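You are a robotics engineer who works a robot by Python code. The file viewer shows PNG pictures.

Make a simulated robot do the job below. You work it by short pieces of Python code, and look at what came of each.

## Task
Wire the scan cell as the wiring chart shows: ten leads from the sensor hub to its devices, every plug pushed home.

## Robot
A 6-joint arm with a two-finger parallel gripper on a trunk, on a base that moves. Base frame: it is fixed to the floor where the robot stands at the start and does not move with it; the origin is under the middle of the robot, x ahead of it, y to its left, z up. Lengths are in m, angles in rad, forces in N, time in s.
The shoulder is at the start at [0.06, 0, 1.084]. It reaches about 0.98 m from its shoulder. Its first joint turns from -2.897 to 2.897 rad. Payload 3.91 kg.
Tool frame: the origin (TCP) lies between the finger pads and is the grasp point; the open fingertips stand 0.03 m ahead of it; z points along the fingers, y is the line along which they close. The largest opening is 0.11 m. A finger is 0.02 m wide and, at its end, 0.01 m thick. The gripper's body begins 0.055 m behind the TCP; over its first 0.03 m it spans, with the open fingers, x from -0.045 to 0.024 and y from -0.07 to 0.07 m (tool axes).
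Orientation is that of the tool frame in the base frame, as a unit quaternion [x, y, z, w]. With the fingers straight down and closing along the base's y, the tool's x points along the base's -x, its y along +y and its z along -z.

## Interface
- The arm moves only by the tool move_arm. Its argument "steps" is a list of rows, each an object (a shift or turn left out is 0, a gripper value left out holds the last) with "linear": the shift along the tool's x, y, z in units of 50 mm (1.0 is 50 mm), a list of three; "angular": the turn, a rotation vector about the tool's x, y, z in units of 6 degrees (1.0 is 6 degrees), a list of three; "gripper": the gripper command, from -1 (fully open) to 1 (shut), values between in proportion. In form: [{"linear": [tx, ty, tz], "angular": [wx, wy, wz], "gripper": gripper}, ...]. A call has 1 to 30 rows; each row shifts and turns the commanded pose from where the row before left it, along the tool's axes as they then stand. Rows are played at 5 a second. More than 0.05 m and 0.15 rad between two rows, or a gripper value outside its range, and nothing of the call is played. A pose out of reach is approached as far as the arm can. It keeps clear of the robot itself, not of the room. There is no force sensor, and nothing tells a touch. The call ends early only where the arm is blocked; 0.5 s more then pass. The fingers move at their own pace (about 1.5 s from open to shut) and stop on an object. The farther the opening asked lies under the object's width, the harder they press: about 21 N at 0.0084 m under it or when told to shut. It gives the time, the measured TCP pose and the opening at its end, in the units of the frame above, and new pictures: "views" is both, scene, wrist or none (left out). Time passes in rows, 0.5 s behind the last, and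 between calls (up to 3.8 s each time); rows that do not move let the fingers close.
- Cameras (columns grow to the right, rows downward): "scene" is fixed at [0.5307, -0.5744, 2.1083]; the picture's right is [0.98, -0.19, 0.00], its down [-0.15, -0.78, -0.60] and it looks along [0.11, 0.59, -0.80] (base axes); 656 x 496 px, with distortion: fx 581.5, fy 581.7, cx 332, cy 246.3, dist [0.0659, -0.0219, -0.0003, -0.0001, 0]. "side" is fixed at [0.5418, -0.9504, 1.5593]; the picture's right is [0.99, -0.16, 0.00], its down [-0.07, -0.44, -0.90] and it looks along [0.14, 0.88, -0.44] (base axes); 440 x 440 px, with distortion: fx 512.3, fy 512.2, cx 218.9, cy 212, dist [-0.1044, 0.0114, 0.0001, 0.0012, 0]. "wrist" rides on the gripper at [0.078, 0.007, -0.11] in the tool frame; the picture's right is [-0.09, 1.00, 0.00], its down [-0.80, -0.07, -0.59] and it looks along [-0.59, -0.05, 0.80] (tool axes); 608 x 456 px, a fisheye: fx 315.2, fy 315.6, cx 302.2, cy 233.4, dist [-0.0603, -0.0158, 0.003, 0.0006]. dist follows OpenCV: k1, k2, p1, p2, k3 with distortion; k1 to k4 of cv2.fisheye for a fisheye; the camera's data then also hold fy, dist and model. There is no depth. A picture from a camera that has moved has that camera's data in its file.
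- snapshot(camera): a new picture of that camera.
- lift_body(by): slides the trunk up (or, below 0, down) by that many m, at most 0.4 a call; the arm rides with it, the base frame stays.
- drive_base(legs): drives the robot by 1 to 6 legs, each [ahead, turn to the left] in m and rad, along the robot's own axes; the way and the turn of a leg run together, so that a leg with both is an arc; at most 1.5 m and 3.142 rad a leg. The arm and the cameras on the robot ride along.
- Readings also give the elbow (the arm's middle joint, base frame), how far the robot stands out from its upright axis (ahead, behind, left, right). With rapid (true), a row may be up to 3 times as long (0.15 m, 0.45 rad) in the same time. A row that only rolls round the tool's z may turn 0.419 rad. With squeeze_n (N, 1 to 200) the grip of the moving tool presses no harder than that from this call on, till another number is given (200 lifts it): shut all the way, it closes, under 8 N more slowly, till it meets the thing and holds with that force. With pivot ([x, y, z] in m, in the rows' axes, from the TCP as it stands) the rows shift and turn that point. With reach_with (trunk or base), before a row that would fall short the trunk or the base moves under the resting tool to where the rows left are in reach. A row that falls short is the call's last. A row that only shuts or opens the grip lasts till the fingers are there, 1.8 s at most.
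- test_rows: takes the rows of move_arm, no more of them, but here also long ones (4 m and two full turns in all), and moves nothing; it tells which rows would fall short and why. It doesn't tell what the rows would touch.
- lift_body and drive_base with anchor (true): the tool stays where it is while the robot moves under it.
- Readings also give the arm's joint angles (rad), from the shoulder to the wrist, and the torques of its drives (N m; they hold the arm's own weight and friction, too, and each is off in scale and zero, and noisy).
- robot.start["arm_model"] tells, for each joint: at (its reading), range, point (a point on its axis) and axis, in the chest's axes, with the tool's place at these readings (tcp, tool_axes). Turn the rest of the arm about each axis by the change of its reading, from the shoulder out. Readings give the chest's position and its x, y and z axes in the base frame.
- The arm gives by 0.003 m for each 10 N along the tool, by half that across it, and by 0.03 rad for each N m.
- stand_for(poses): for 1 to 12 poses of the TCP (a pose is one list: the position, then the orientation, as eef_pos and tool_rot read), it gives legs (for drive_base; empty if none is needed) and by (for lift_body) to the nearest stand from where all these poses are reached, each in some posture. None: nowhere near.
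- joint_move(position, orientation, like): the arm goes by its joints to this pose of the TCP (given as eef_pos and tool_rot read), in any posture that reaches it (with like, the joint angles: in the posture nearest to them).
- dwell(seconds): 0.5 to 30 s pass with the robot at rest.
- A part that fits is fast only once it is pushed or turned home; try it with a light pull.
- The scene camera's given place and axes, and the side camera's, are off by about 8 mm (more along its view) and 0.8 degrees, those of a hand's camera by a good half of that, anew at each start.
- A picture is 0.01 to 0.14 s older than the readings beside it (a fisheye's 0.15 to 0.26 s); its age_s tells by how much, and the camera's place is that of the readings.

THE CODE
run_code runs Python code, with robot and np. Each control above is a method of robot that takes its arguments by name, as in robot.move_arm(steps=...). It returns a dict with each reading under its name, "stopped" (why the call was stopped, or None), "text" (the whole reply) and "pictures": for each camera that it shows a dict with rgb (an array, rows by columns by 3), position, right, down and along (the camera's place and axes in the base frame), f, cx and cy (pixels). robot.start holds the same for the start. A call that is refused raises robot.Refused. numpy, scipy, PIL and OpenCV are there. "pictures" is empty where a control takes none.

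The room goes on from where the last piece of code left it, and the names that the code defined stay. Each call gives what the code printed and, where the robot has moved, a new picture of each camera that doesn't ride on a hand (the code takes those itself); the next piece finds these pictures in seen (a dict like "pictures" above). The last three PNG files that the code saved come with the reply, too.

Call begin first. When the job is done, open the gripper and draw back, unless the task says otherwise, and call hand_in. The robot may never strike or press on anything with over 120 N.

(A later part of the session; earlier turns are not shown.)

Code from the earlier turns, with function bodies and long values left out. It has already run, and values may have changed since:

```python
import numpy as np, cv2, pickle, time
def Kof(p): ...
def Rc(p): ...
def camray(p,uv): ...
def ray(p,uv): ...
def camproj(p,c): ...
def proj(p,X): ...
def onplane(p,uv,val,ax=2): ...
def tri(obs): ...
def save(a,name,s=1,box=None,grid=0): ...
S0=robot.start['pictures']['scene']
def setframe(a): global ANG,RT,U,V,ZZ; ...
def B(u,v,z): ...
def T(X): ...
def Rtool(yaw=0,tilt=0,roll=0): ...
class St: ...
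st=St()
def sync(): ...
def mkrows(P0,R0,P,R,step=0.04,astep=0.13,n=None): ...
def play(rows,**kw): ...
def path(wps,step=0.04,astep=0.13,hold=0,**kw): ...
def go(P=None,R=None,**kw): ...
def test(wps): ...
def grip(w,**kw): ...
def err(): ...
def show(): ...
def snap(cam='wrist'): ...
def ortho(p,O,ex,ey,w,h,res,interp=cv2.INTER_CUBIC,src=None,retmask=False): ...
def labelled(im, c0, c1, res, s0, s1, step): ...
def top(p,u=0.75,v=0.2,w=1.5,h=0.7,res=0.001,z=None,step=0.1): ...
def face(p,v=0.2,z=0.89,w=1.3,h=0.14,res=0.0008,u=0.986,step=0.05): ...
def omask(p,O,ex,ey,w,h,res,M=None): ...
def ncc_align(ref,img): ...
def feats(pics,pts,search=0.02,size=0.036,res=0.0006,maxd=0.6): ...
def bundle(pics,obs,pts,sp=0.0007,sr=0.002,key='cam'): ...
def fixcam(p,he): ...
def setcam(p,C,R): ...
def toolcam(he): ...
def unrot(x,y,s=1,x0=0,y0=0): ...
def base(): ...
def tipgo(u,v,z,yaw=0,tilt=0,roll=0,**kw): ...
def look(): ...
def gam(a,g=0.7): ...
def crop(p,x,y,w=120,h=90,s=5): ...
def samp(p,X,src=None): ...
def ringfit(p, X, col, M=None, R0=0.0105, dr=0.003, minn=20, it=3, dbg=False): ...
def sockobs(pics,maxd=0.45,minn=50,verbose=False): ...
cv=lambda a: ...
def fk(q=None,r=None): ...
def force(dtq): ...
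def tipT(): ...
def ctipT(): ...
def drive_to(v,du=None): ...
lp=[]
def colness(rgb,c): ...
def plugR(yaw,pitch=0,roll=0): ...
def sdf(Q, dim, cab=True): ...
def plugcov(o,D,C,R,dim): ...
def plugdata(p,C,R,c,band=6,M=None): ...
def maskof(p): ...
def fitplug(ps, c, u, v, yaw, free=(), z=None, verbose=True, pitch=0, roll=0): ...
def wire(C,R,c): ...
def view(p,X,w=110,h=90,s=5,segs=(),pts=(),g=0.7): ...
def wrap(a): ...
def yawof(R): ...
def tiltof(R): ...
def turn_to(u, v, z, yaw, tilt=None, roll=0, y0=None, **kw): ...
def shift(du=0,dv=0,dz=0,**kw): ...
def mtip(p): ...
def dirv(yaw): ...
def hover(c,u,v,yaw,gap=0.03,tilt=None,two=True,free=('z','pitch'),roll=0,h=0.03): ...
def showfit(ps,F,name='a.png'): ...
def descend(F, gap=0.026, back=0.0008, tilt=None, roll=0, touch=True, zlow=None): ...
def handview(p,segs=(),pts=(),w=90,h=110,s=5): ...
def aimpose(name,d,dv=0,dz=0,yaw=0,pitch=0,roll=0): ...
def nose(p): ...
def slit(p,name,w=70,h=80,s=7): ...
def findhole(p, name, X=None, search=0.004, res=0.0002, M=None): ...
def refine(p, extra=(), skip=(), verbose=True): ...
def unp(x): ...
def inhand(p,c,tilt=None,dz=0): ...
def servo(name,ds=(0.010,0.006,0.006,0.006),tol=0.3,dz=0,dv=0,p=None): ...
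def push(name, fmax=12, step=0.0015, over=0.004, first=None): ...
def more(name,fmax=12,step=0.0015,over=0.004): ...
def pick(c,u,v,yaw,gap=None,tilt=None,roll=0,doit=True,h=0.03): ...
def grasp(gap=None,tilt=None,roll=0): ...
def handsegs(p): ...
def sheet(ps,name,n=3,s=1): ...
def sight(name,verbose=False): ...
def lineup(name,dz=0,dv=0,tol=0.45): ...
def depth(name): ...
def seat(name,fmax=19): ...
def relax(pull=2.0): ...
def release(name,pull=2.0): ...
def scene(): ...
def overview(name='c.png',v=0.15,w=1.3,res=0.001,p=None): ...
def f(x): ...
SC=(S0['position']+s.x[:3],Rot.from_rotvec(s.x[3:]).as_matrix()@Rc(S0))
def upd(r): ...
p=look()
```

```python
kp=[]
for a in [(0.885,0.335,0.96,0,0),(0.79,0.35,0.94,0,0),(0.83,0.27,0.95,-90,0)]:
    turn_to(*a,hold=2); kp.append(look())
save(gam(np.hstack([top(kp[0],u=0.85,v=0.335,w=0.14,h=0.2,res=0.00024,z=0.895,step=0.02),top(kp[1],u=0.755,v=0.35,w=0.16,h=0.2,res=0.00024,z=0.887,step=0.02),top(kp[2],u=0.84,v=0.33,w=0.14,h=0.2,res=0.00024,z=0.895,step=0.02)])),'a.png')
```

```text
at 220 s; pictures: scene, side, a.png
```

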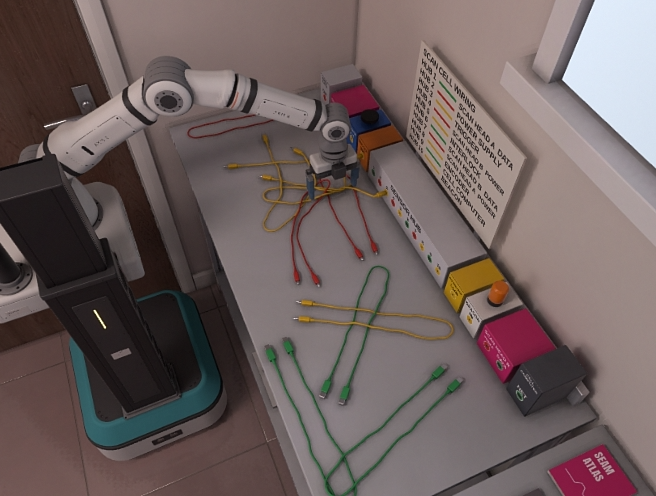

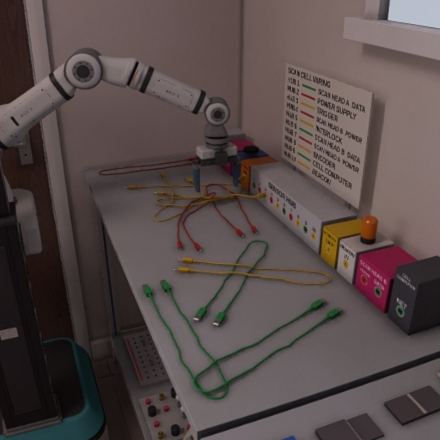

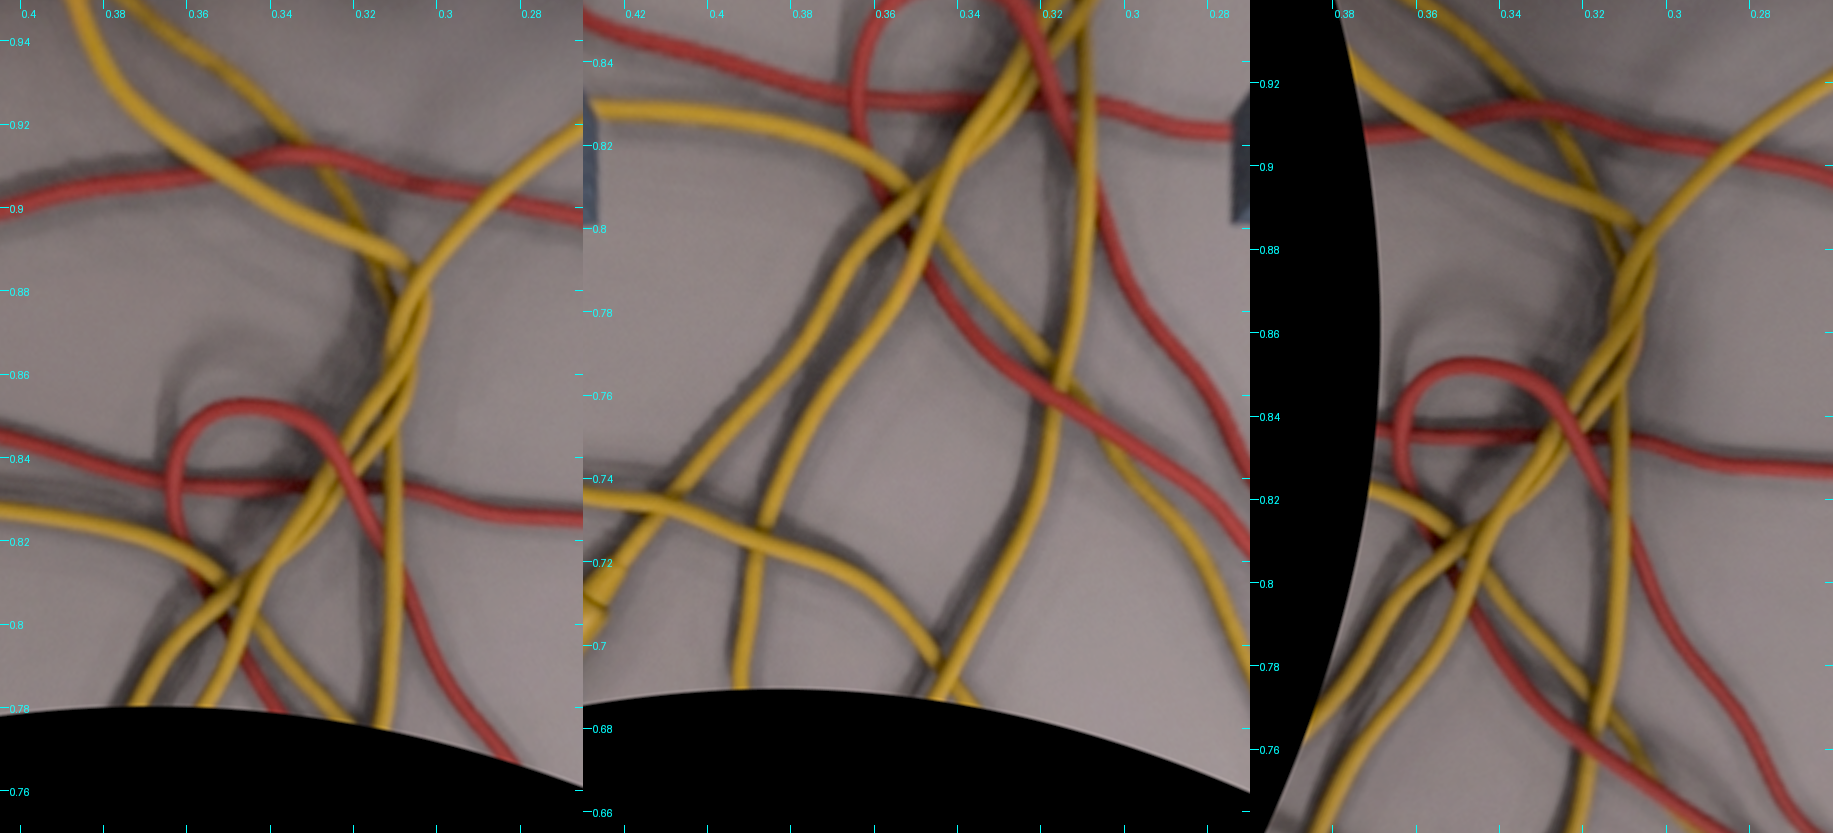

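```python
lib=r'''
def regs(r):
    P,R,ax,pt=fk(r=r);out=[]
    G=lambda j,d:np.cross(d,-ZZ)@ax[j]
    for j in range(7):
        row=[1.]
        if j<=1: row+=[G(j,pt[3]-pt[1])*3,(pt[3]-pt[1])[2]*3*(j==1)]
        if j<=3: row+=[G(j,pt[5]-pt[3])*3,(pt[5]-pt[3])[2]*3*(j>0)]
        row+=[G(j,R[:,k]) for k in range(3)]
        out.append(np.array(row))
    return out
def fitgrav():
    L=[l for l in st.log if l['free']];seen_=set();LL=[]
    for l in L:
        k=tuple(np.round(np.array(l['joint angles'])/0.02))
        if k not in seen_: seen_.add(k);LL.append(l)
    A=[regs(l) for l in LL];Y=np.array([l['joint torques'] for l in LL]);st.gw=[]
    for j in range(7):
        X=np.array([a[j] for a in A]);w=np.ones(len(X))
        for _ in range(5):
            c=np.linalg.solve((X.T*w)@X+1e-3*np.eye(X.shape[1]),(X.T*w)@Y[:,j]);e=Y[:,j]-X@c;w=1/(1+(e/(0.4 if j<4 else 0.1))**2)
        st.gw.append(c)
def pull():
    return force(st.tq-np.array([a@c for a,c in zip(regs(st.r),st.gw)]))
def carry(wps,flim=4.0,seg=0.05,step=0.02):
    fitgrav();st.free=False;out=[];y0=getattr(st,'yaw',None)
    for w in wps:
        a=np.r_[ctipT(),yawof(st.cR)];w=np.array(w,float)
        if y0 is not None and abs(wrap(a[3]-y0))<1: a[3]=y0
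        n=max(1,int(np.ceil(max(np.linalg.norm(w[:3]-a[:3])/seg,abs(w[3]-a[3])/30))));y0=a[3]
        for k in range(1,n+1):
            b=a+(w-a)*k/n;ok=turn_to(*b,tilt=st.h['tilt'],y0=y0,step=step);y0=b[3];st.yaw=y0;F=pull();out.append('%.1f'%np.linalg.norm(F[:2]))
            if not ok or np.linalg.norm(F[:2])>flim: print('pull',' '.join(out),'HALT at',b.round(3),F.round(1));return False
    print('pull',' '.join(out));return True
def plugin(name,**kw):
    p=lineup(name,**kw)
    if p['q']<0.75: print('hole not seen');return False
    ok=seat(name) and release(name)
    if ok: st.free=True
    return ok
'''
open('lib14.py','w').write(lib); exec(lib)
turn_to(0.83,0.15,0.96,-90)
pick('r',0.828,0.095,-88)
```

```text
r {'u': 0.8284, 'v': 0.0951, 'yaw': -88.9, 'rms': 0.1369}
  dz 3 meas 0.8863 Fz -0.2;  dz 2 meas 0.8862 Fz 0.2;  dz 1 meas 0.8856 Fz 0.4;  dz 0 meas 0.8846 Fz 0.0;  dz -1 meas 0.8845 Fz -0.2;  dz -2 meas 0.8826 Fz -2.0;  dz -3 meas 0.8826 Fz -4.7;
gap 0.0111 tip [0.8269 0.0955 0.8826]
in hand: front 14.6 mm ahead of tip centre, side -0.24, yaw -0.6 rms 0.156
at 232 s; pictures: scene, side, a.png
```

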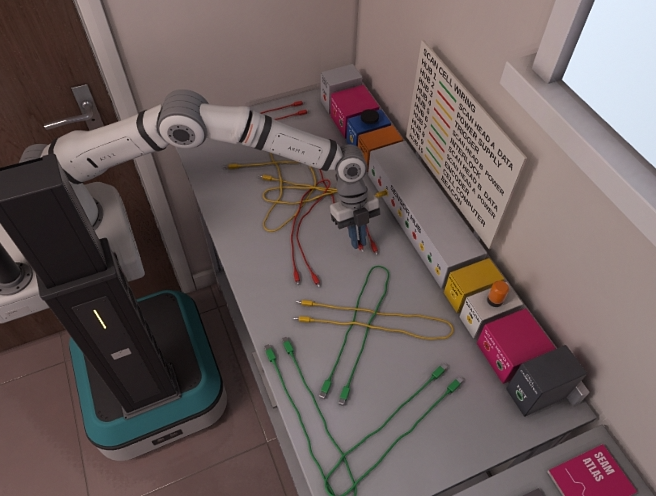

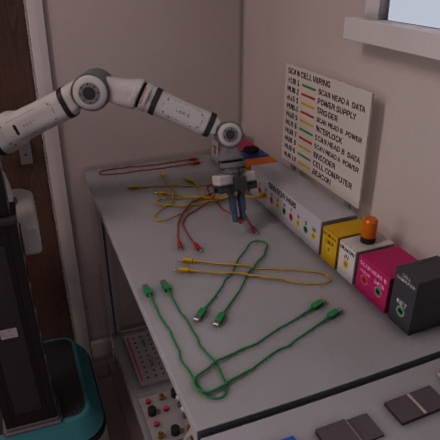

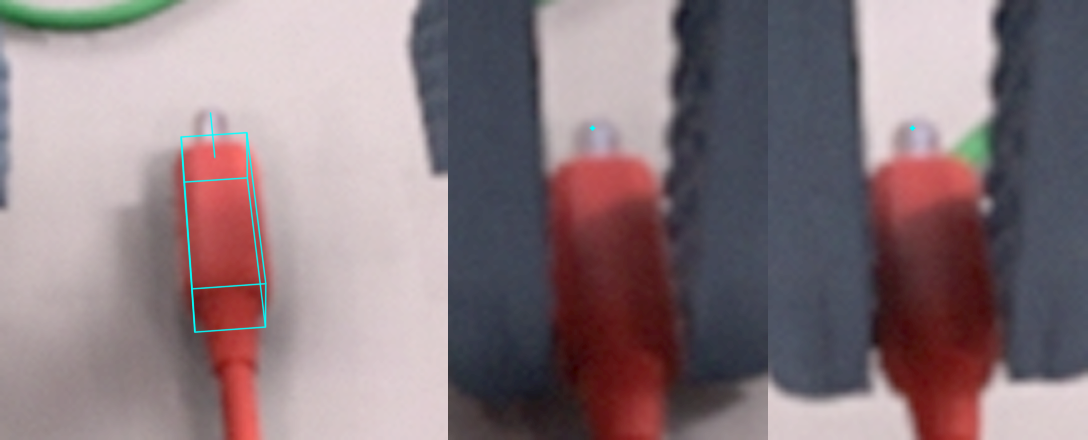

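```python
if carry([(0.83,0.14,0.95,-70),(0.85,0.22,0.96,-30),(0.89,0.268,0.955,0)]):
    print(plugin('H2'))
```

```text
pull 0.1 0.2 0.2 0.9 0.3 0.4
  q 0.99 e [-15.    0.3  -3.6] ang [-0.2  0.2 -0.1]  q 0.98 e [-9.1  1.1  0.8] ang [-0.1  0.3 -0.1]  q 0.96 e [-7.   0.  -0.5] ang [-0.2  0.2 -0.1]  q 0.96 e [-6.9 -0.  -0.3] ang [-0.2  0.3 -0.1]
  -1>-1.3 F-0 | 0>-0.2 F-0 | 2>0.9 F-0 | 3>2.8 F3 | 5>3.3 F3 | 6>3.6 F5 | 8>3.9 F6 | 9>5.6 F9 | 11>7.2 F11 | 12>8.6 F8 | 14>10.3 F8 | 15>10.4 F10 | 17>10.5 F14 | 18>10.6 F18 | 20>10.7 F21
  depth [ 9.45  0.06 -0.09] F [20.7 -2.7 -1.1]
  easing F 16 10 8 2 0 -0 -4
  depth under pull [ 9.4   0.09 -0.03]
True
at 258 s; pictures: scene, side, b.png
```

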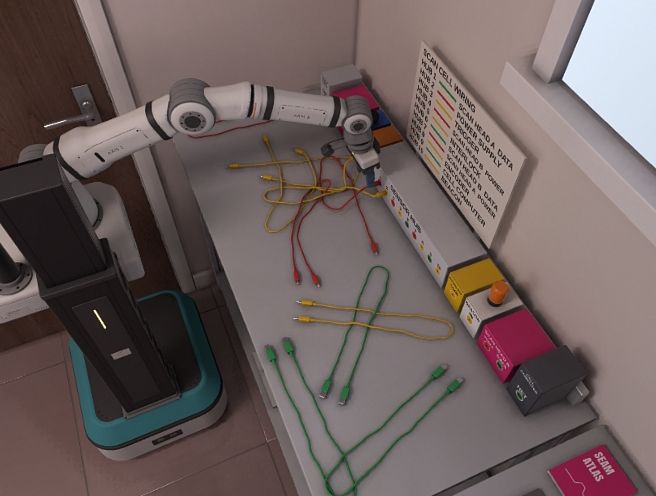

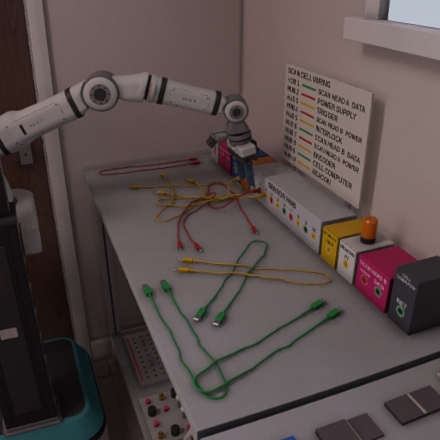

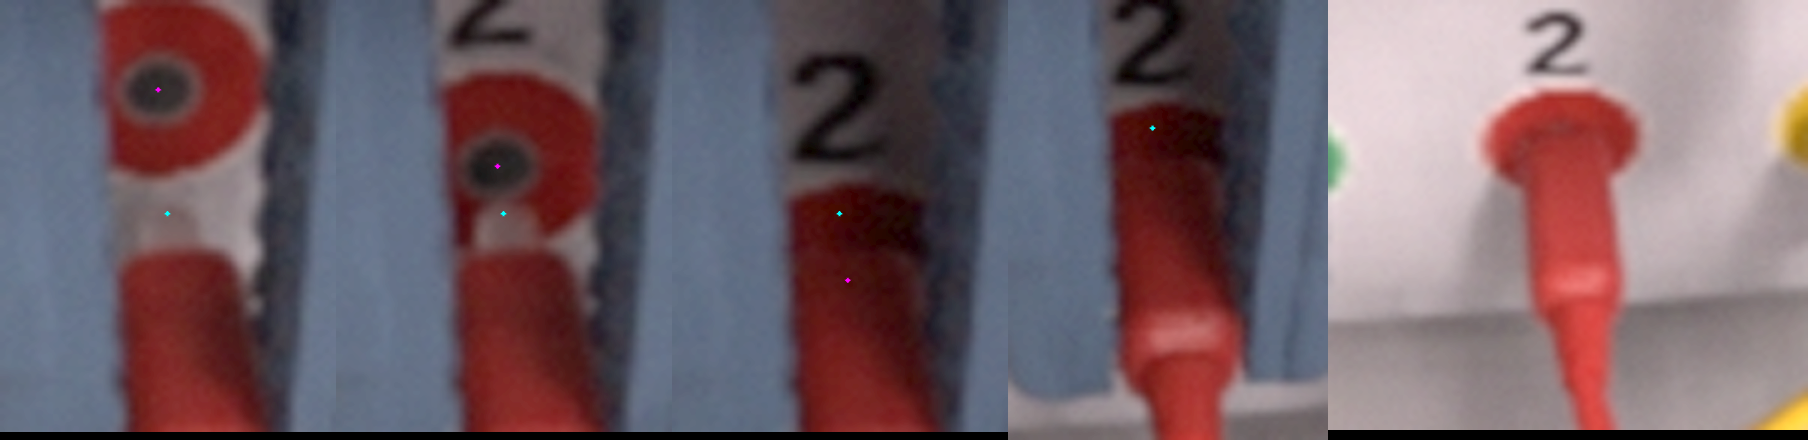

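```python
turn_to(0.88,0.24,0.97,0); turn_to(0.86,0.12,0.96,-80)
if pick('r',0.872,0.097,-90):
    ok=carry([(0.87,0.14,0.96,-60),(0.87,0.25,0.98,-10),(0.87,0.40,0.975,10),(0.88,0.55,0.96,10),(0.895,0.652,0.945,0)])
    p=look(); save(gam(np.rot90(p['rgb'],2)),'b.png')
```

```text
r {'u': 0.8727, 'v': 0.0967, 'yaw': -98.3, 'rms': 0.1422}
r {'u': 0.8735, 'v': 0.0964, 'yaw': -98.2, 'rms': 0.1345}
  dz 3 meas 0.8869 Fz -0.6;  dz 2 meas 0.8868 Fz -0.6;  dz 1 meas 0.8849 Fz -0.1;  dz 0 meas 0.8849 Fz -1.0;  dz -1 meas 0.8820 Fz -0.7;  dz -2 meas 0.8820 Fz -3.0;
gap 0.0109 tip [0.8728 0.0954 0.8827]
in hand: front 12.1 mm ahead of tip centre, side -0.13, yaw 0.1 rms 0.153
pull 0.4 0.5 0.6 0.7 0.6 0.7 0.7 0.7 0.9 1.2 1.3 1.6 1.3 0.5 0.3 1.4
at 288 s; pictures: scene, side, a.png, b.png
```

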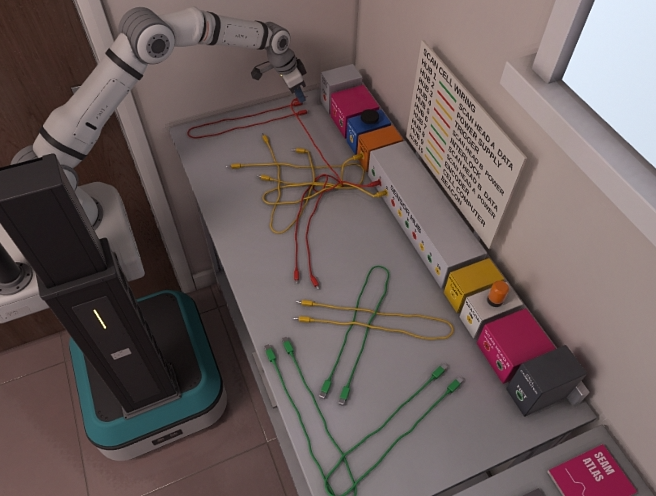

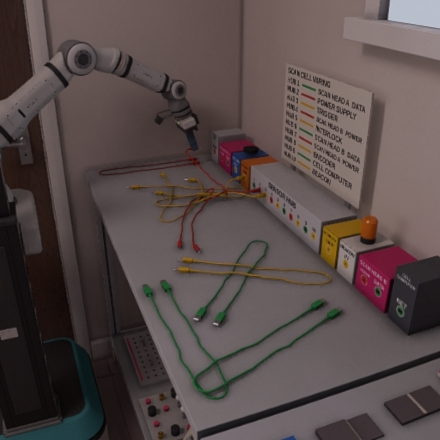

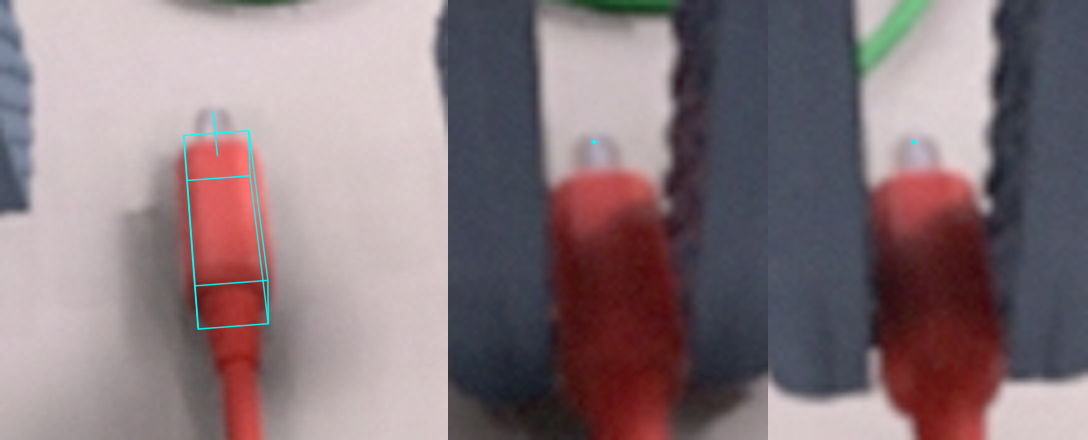

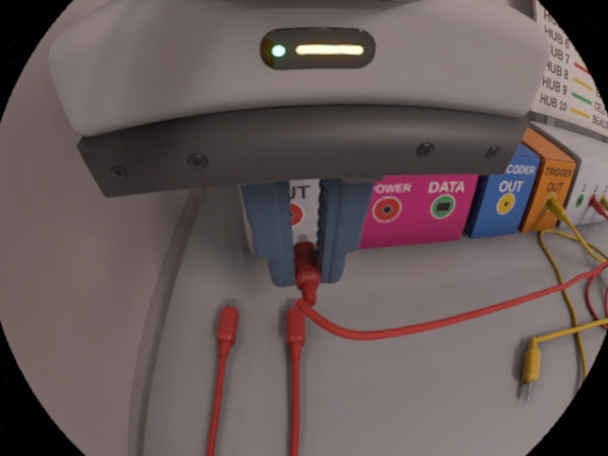

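```python
q=dict(S0);setcam(q,*SC)
def onface(p,uv):
    d=T(ray(p,uv));o=T(p['position']);return o+d*(0.972-o[0])/d[0]
print('PWR top',onface(q,[321,73]),onface(q,[329,86]),'NET top',onface(q,[518.5,366]),onface(q,[536,398]),'hub',onface(q,[370,150.5]))
print(T(onplane(lp[3],unrot(32,636-456),0.972,0)) if False else onface(lp[3],unrot(32,636-456)),onface(lp[3],unrot(82,628-456)))
p=lineup('PWR'); show()
```

```text
PWR top [0.972  0.6873 0.9851] [0.972  0.6257 0.9819] NET top [ 0.972  -0.358   0.9909] [ 0.972  -0.4249  0.9762] hub [0.972  0.3409 0.9737]
[0.972  0.6859 0.9929] [0.972  0.6181 0.9892]
  q 0.95 e [-12.8  -0.2  -5.6] ang [ 0.1  0.  -0.3]  q 0.94 e [-9.9 -0.6 -2.2] ang [ 0.1  0.  -0.3]  q 0.90 e [-7.6 -0.4 -0. ] ang [ 0.  -0.1 -0.3]
t 291.1 TCP(T) [0.9324 0.6549 0.9472] err mm [-0.6  0.4 -4.3] deg [-0.3   0.08  0.04] gap 0.0108 q [ 1.302  1.033  0.     0.951 -0.115  0.859  0.333] tq [ -0.89 -27.68  -0.21  -8.15   0.17  -0.48   0.07]
at 291 s; pictures: scene, side, b.png
```

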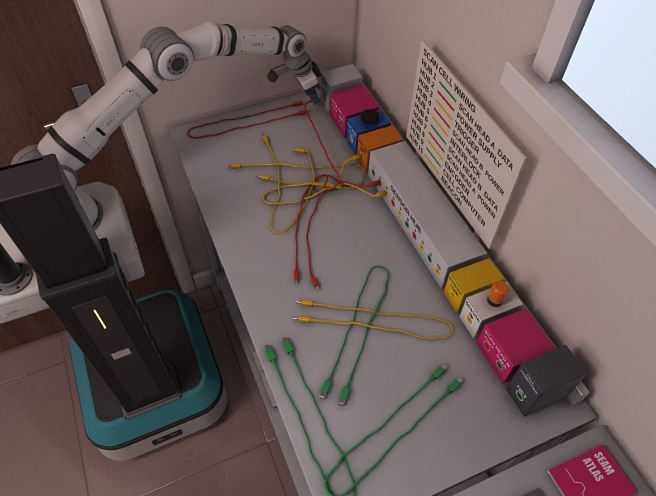

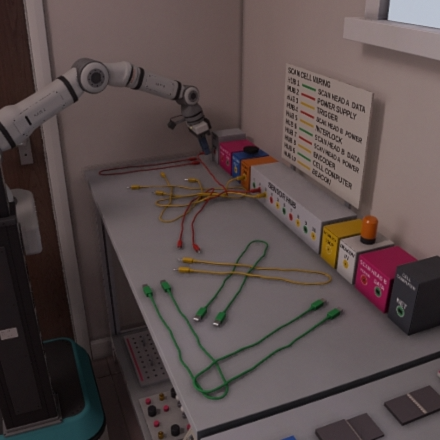

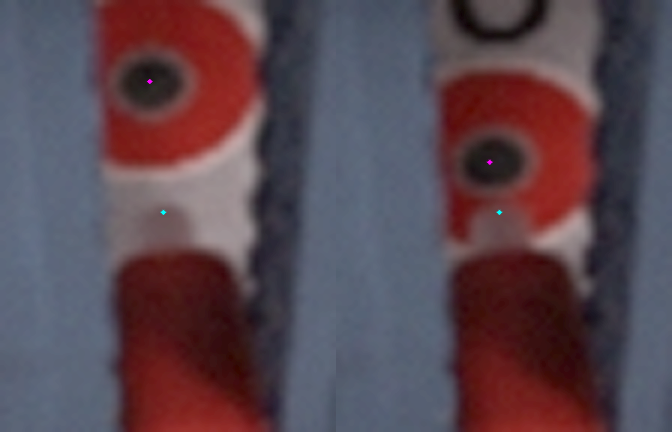

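```python
if seat('PWR') and release('PWR'):
    st.free=True
    turn_to(0.85,0.58,1.0,0); grip(0.11)
    tipgo(0.76,0.35,1.09,0,0,hold=2); p=look(); overview(p=p,v=0.35,w=0.8,res=0.0007)
```

```text
-2>-1.5 F1 | 0>-0.5 F0 | 2>0.1 F1 | 3>3.1 F3 | 5>2.9 F5 | 6>4.3 F6 | 8>5.2 F7 | 9>5.9 F10 | 11>7.7 F9 | 12>8.7 F9 | 14>9.9 F9 | 15>10.1 F11 | 17>10.2 F16 | 18>10.3 F18 | 20>10.4 F22
  depth [9.31 1.   0.71] F [22.   0.2 -0.5]
  easing F 21 15 9 4 3 0 -2
  depth under pull [9.57 0.87 0.79]
at 311 s; pictures: scene, side, b.png, c.png
```

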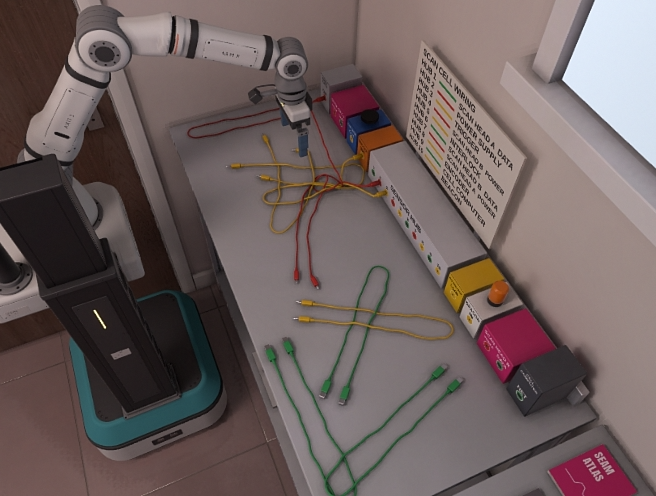

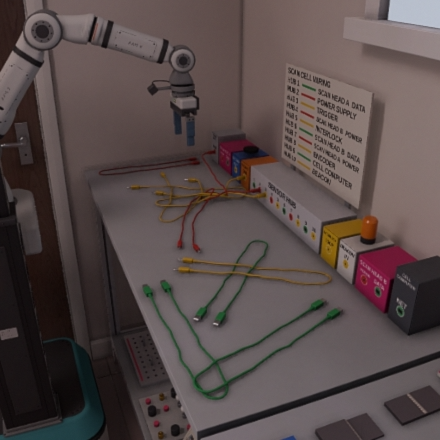

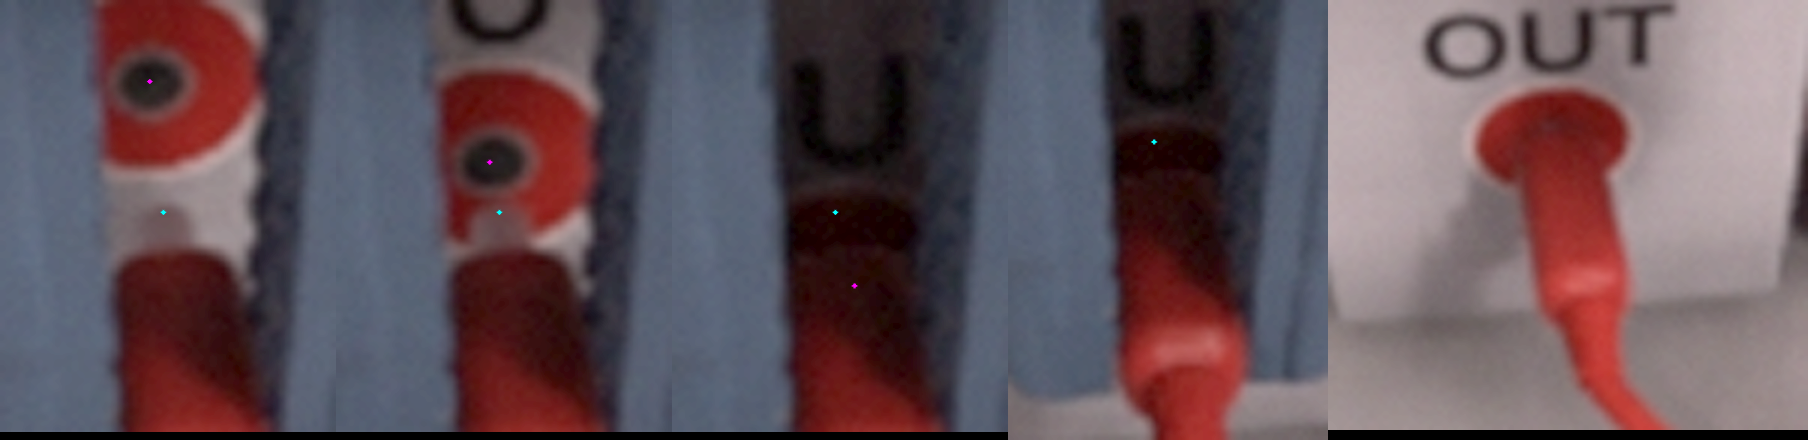

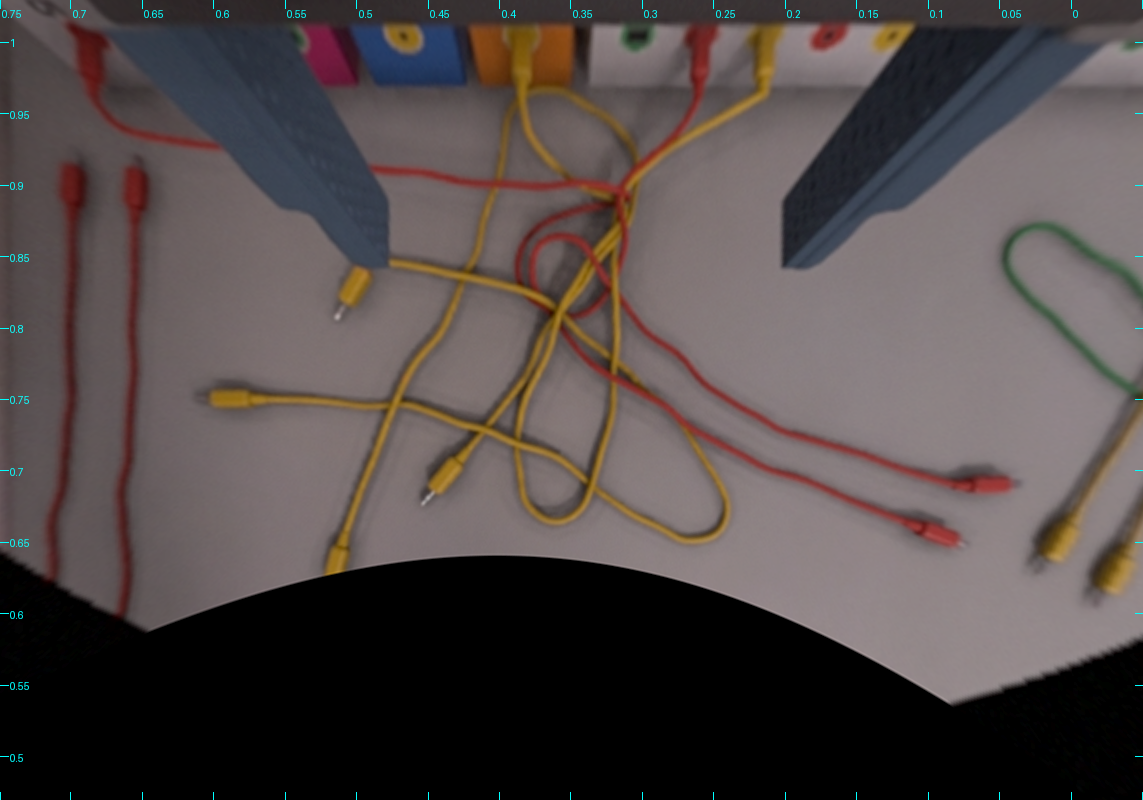

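```python
drive_to(0.24)
turn_to(0.80,0.46,1.0,100); turn_to(0.815,0.505,0.95,150)
if pick('y',0.828,0.502,150):
    ok=carry([(0.80,0.47,0.97,120),(0.80,0.38,0.99,50),(0.83,0.26,0.98,0),(0.89,0.15,0.945,0)])
    p=look(); save(gam(np.rot90(p['rgb'],2)),'b.png')
```

```text
base (array([0.1805, 0.2429, 1.0833]), np.float64(89.8774065775878))
y {'u': 0.8297, 'v': 0.5007, 'yaw': 148.8, 'rms': 0.138}
  dz 3 meas 0.8848 Fz 0.1;  dz 2 meas 0.8846 Fz 0.5;  dz 1 meas 0.8829 Fz -0.1;  dz 0 meas 0.8834 Fz -0.5;  dz -1 meas 0.8834 Fz -2.3;  dz -2 meas 0.8833 Fz -4.5;
gap 0.0113 tip [0.8296 0.5021 0.8829]
in hand: front 13.1 mm ahead of tip centre, side -0.34, yaw -1.0 rms 0.172
pull 0.5 0.4 0.6 0.6 0.4 0.4 0.4 0.4 0.2 0.9 0.6
at 341 s; pictures: scene, side, a.png, b.png
```

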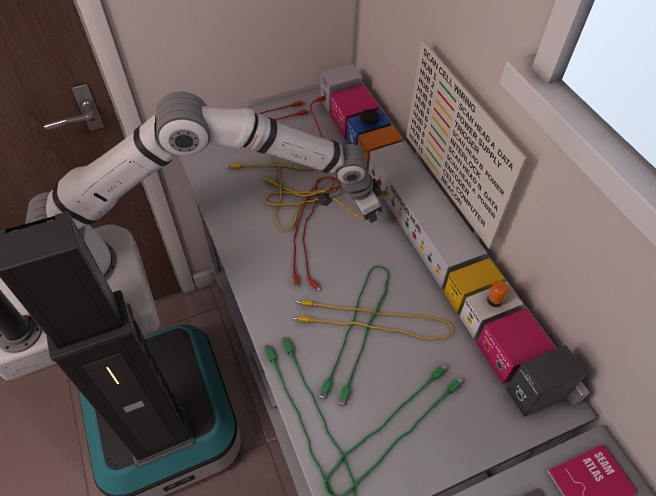

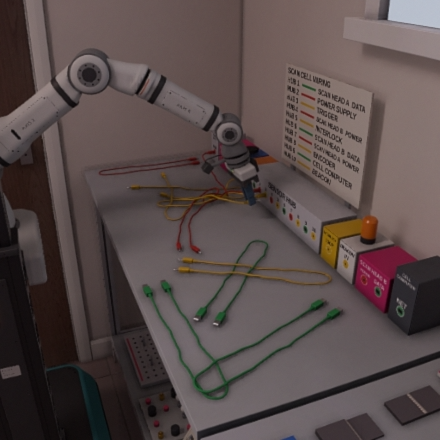

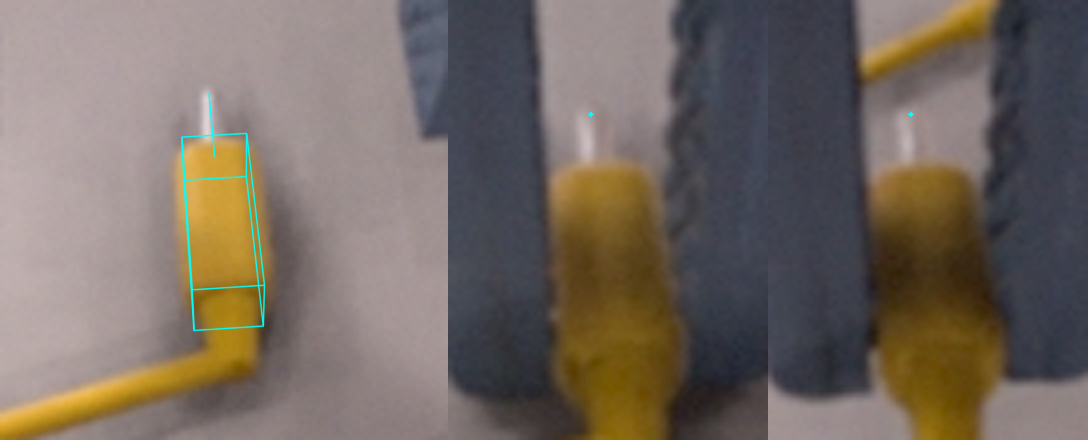

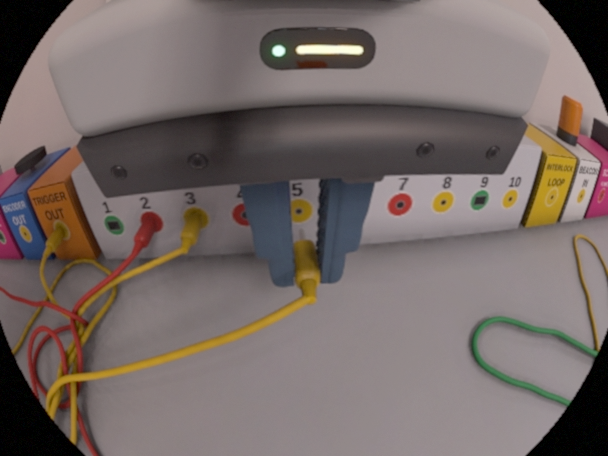

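```python
def over(v=0.3,w=0.9,u=0.76,z=1.09):
    turn_to(0.87,ctipT()[1],1.0,0,10); grip(0.11); tipgo(u,v,z,0,0,hold=2); p=look(); overview(p=p,v=v,w=w,res=0.0008); return p
if plugin('H5'): p=over()
```

```text
q 0.97 e [-15.   -1.5  -3.6] ang [ 0.1 -0.   0.3]  q 0.99 e [-10.8  -0.    1.5] ang [ 0.1 -0.1  0.3]  q 0.99 e [-7.   0.4  0.6] ang [0.2 0.  0.3]  q 0.99 e [-7.1  0.5 -0.2] ang [0.2 0.  0.3]  q 0.99 e [-7.1  0.5 -0.2] ang [0.2 0.  0.3]  q 0.99 e [-6.   0.2 -0.4] ang [ 0.2 -0.   0.3]
  -2>-1.6 F-0 | 0>-1.5 F0 | 1>0.5 F-1 | 3>1.7 F1 | 5>3.8 F2 | 6>4.4 F4 | 7>5.6 F2 | 9>6.4 F3 | 11>7.4 F5 | 12>7.9 F7 | 13>9.2 F10 | 15>11.3 F8 | 17>11.4 F8 | 18>12.9 F9 | 19>12.9 F13 | 21>12.9 F16 | 23>13.0 F18 | 24>14.1 F22
  depth [13.24  0.1  -0.09] F [22.4 -1.8 -1.7]
  easing F 18 14 8 3 1 -0 -4
  depth under pull [13.62  0.16 -0.22]
at 367 s; pictures: scene, side, b.png, c.png
```

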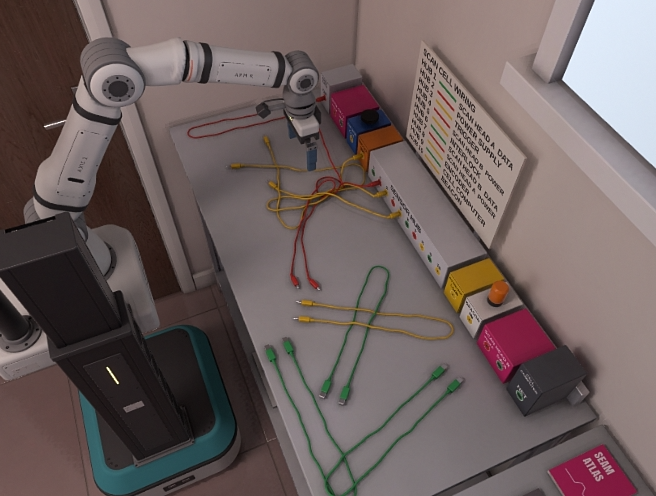

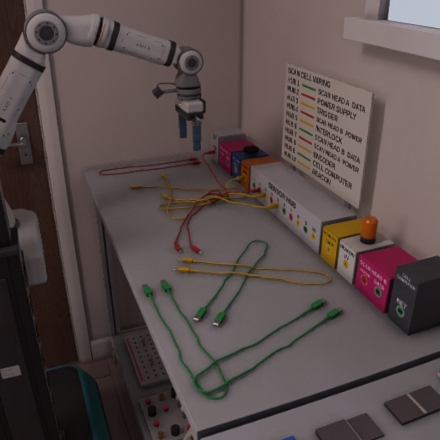

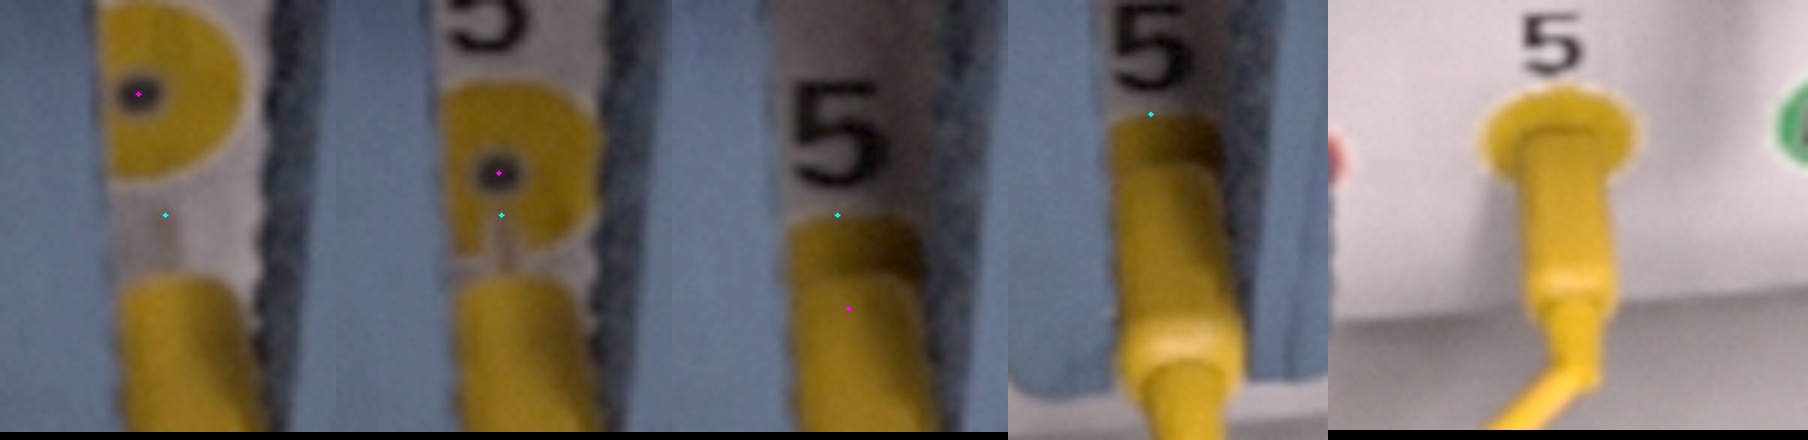

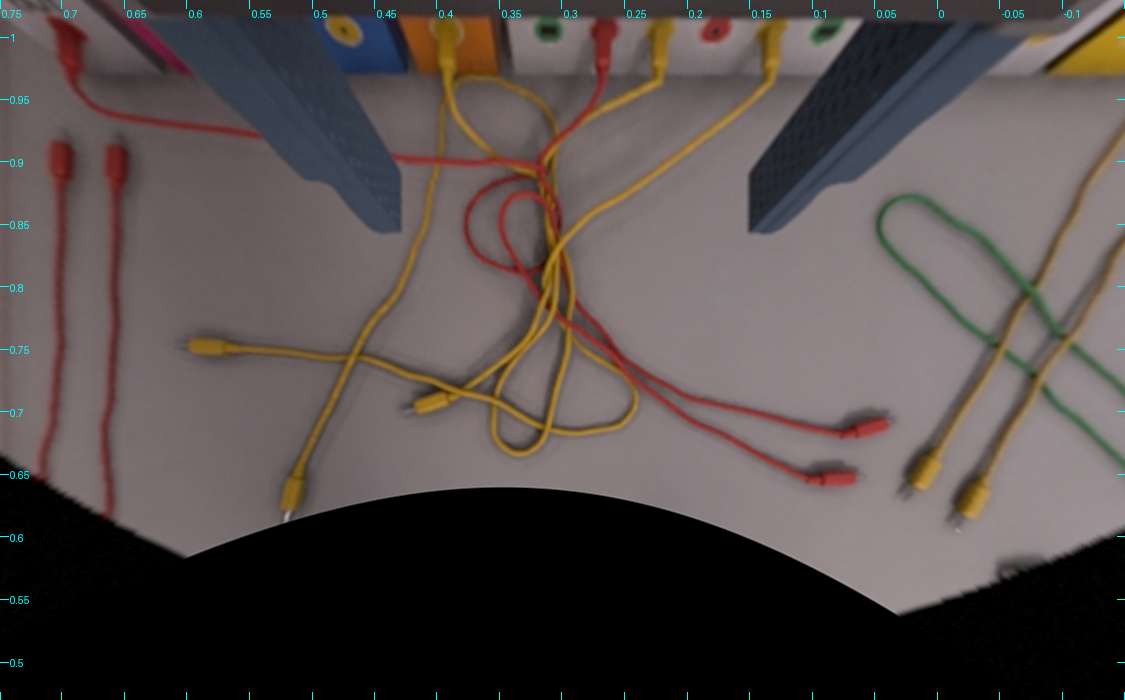

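```python
turn_to(0.70,0.10,0.98,-78)
if pick('r',0.689,0.053,-78):
    if carry([(0.74,0.06,0.95,-50),(0.89,0.07,0.945,0)]):
        if plugin('H7'): p=over()
```

```text
r {'u': 0.6858, 'v': 0.0547, 'yaw': -73.2, 'rms': 0.128}
  dz 3 meas 0.8858 Fz 0.7;  dz 2 meas 0.8843 Fz 0.4;  dz 1 meas 0.8842 Fz -0.4;  dz 0 meas 0.8841 Fz 0.5;  dz -1 meas 0.8842 Fz -5.7;
gap 0.0113 tip [0.6859 0.0536 0.8835]
in hand: front 12.8 mm ahead of tip centre, side -0.39, yaw -0.6 rms 0.138
pull 0.1 0.3 0.3 0.1 0.2 0.3
  q 0.98 e [-15.9   0.2  -4.3] ang [-0.4  0.   0.1]  q 0.97 e [-10.4  -0.4  -0.1] ang [-0.3  0.   0.2]  q 0.95 e [-7.6 -0.1  0.7] ang [-0.4  0.1  0.1]  q 0.95 e [-6.6 -1.3  0.1] ang [-0.3  0.   0.2]  q 0.95 e [-7.1  0.1 -0.1] ang [-0.4  0.1  0.1]
  -2>-1.0 F0 | -0>-1.3 F-0 | 1>0.3 F1 | 3>1.7 F1 | 4>3.0 F4 | 6>3.3 F5 | 7>4.2 F7 | 9>5.4 F10 | 10>7.3 F8 | 12>7.1 F8 | 13>10.7 F11 | 15>10.7 F14 | 16>10.9 F18 | 18>11.0 F22
  depth [ 9.54  0.13 -0.2 ] F [21.7 -1.9  1.1]
  easing F 18 14 8 3 -0 -5
  depth under pull [ 9.56  0.13 -0.04]
at 410 s; pictures: scene, side, a.png, b.png, c.png
```

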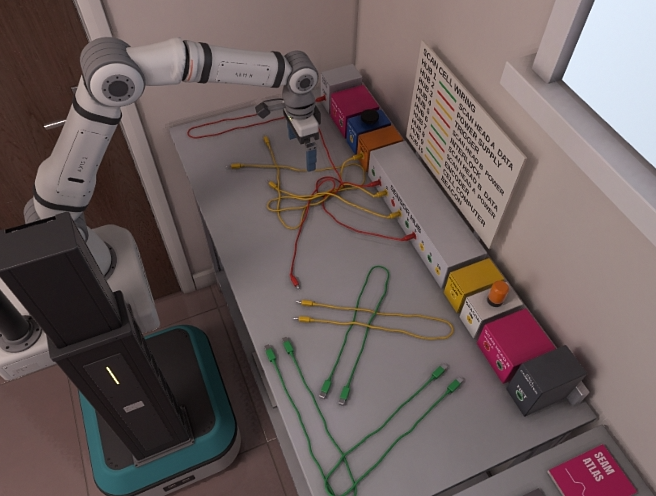

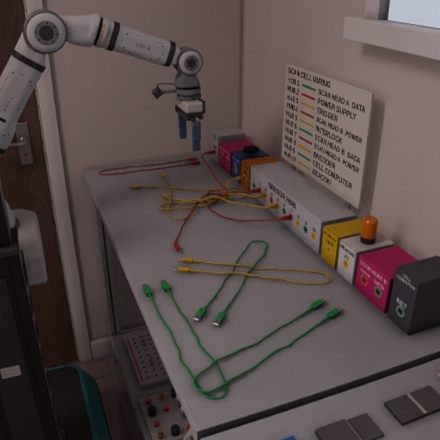

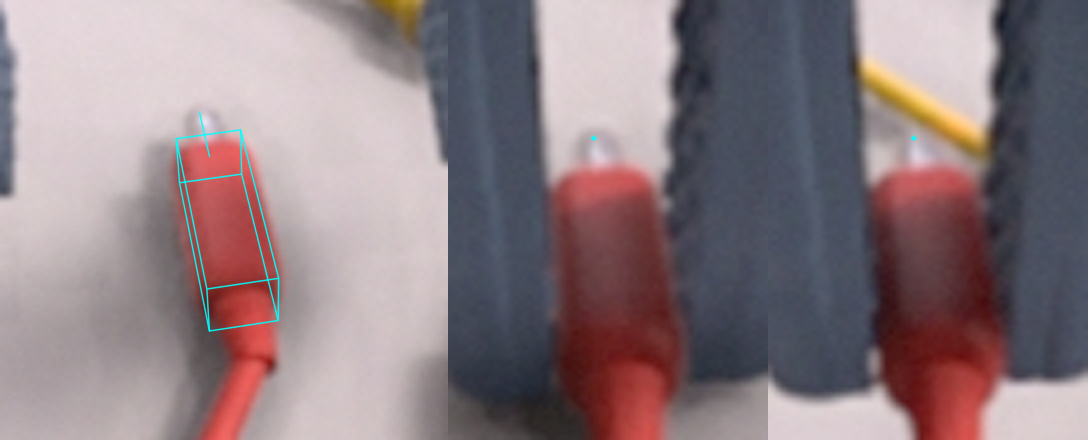

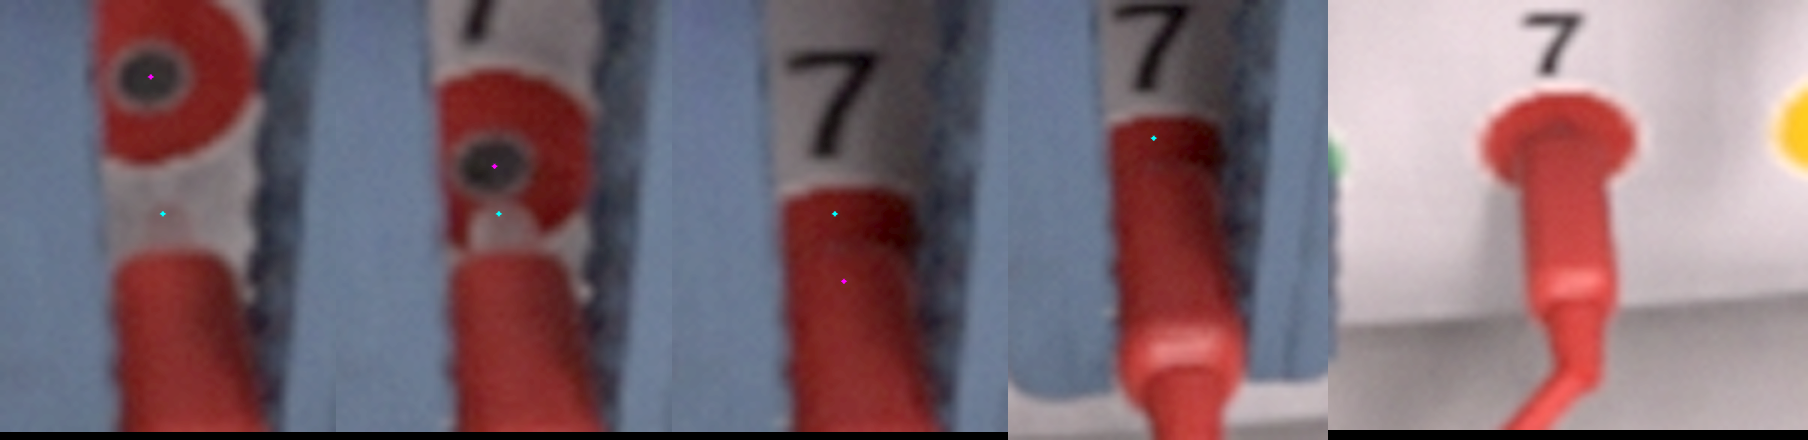

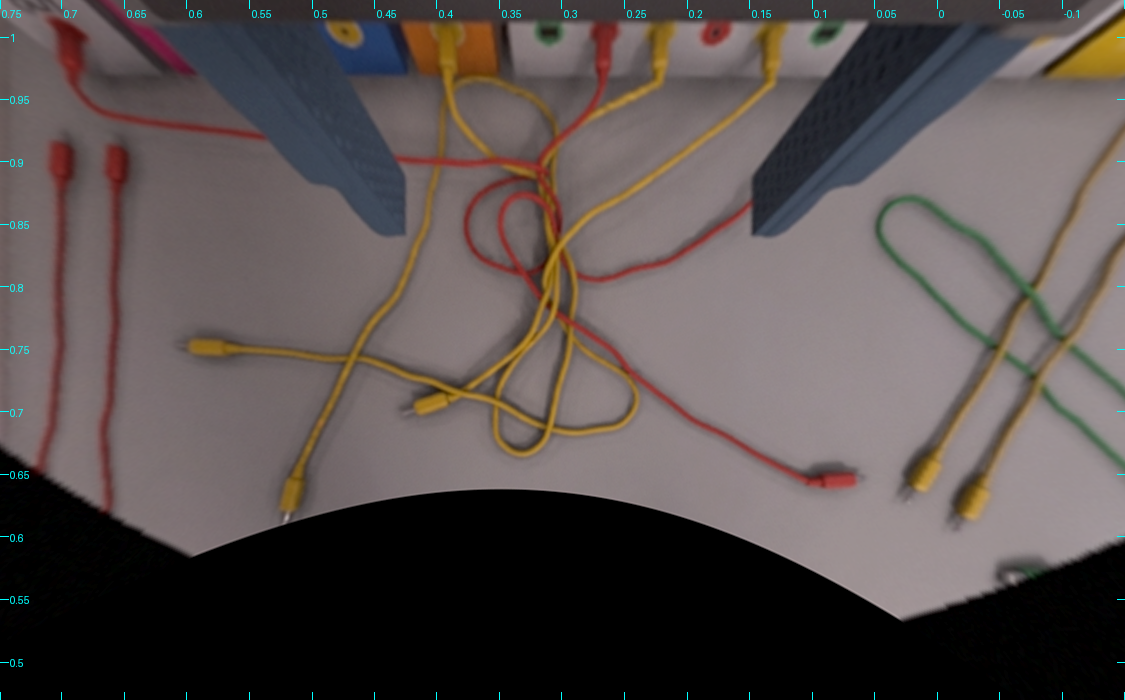

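```python
drive_to(0.19)
turn_to(0.66,0.46,1.0,90); turn_to(0.635,0.515,0.95,170,y0=90)
if pick('y',0.635,0.515,170):
    ok=carry([(0.68,0.49,0.98,130),(0.76,0.40,1.01,60),(0.80,0.25,1.0,0),(0.89,0.03,0.95,0)])
    p=look(); save(gam(np.rot90(p['rgb'],2)),'b.png')
```

```text
base (array([0.1805, 0.1865, 1.0843]), np.float64(89.88299303200259))
y {'u': 0.6347, 'v': 0.5147, 'yaw': 165.5, 'rms': 0.1164}
  dz 3 meas 0.8869 Fz -0.3;  dz 2 meas 0.8855 Fz -0.5;  dz 1 meas 0.8851 Fz -0.0;  dz 0 meas 0.8852 Fz 0.4;  dz -1 meas 0.8830 Fz 0.1;  dz -2 meas 0.8828 Fz -2.1;  dz -3 meas 0.8828 Fz -4.5;
gap 0.0112 tip [0.6349 0.515  0.8821]
in hand: front 14.2 mm ahead of tip centre, side -0.10, yaw -0.4 rms 0.142
pull 0.6 0.5 0.4 0.4 0.6 0.6 0.5 0.3 0.9 0.9 0.3 0.4 0.6 0.4
at 446 s; pictures: scene, side, a.png, b.png
```

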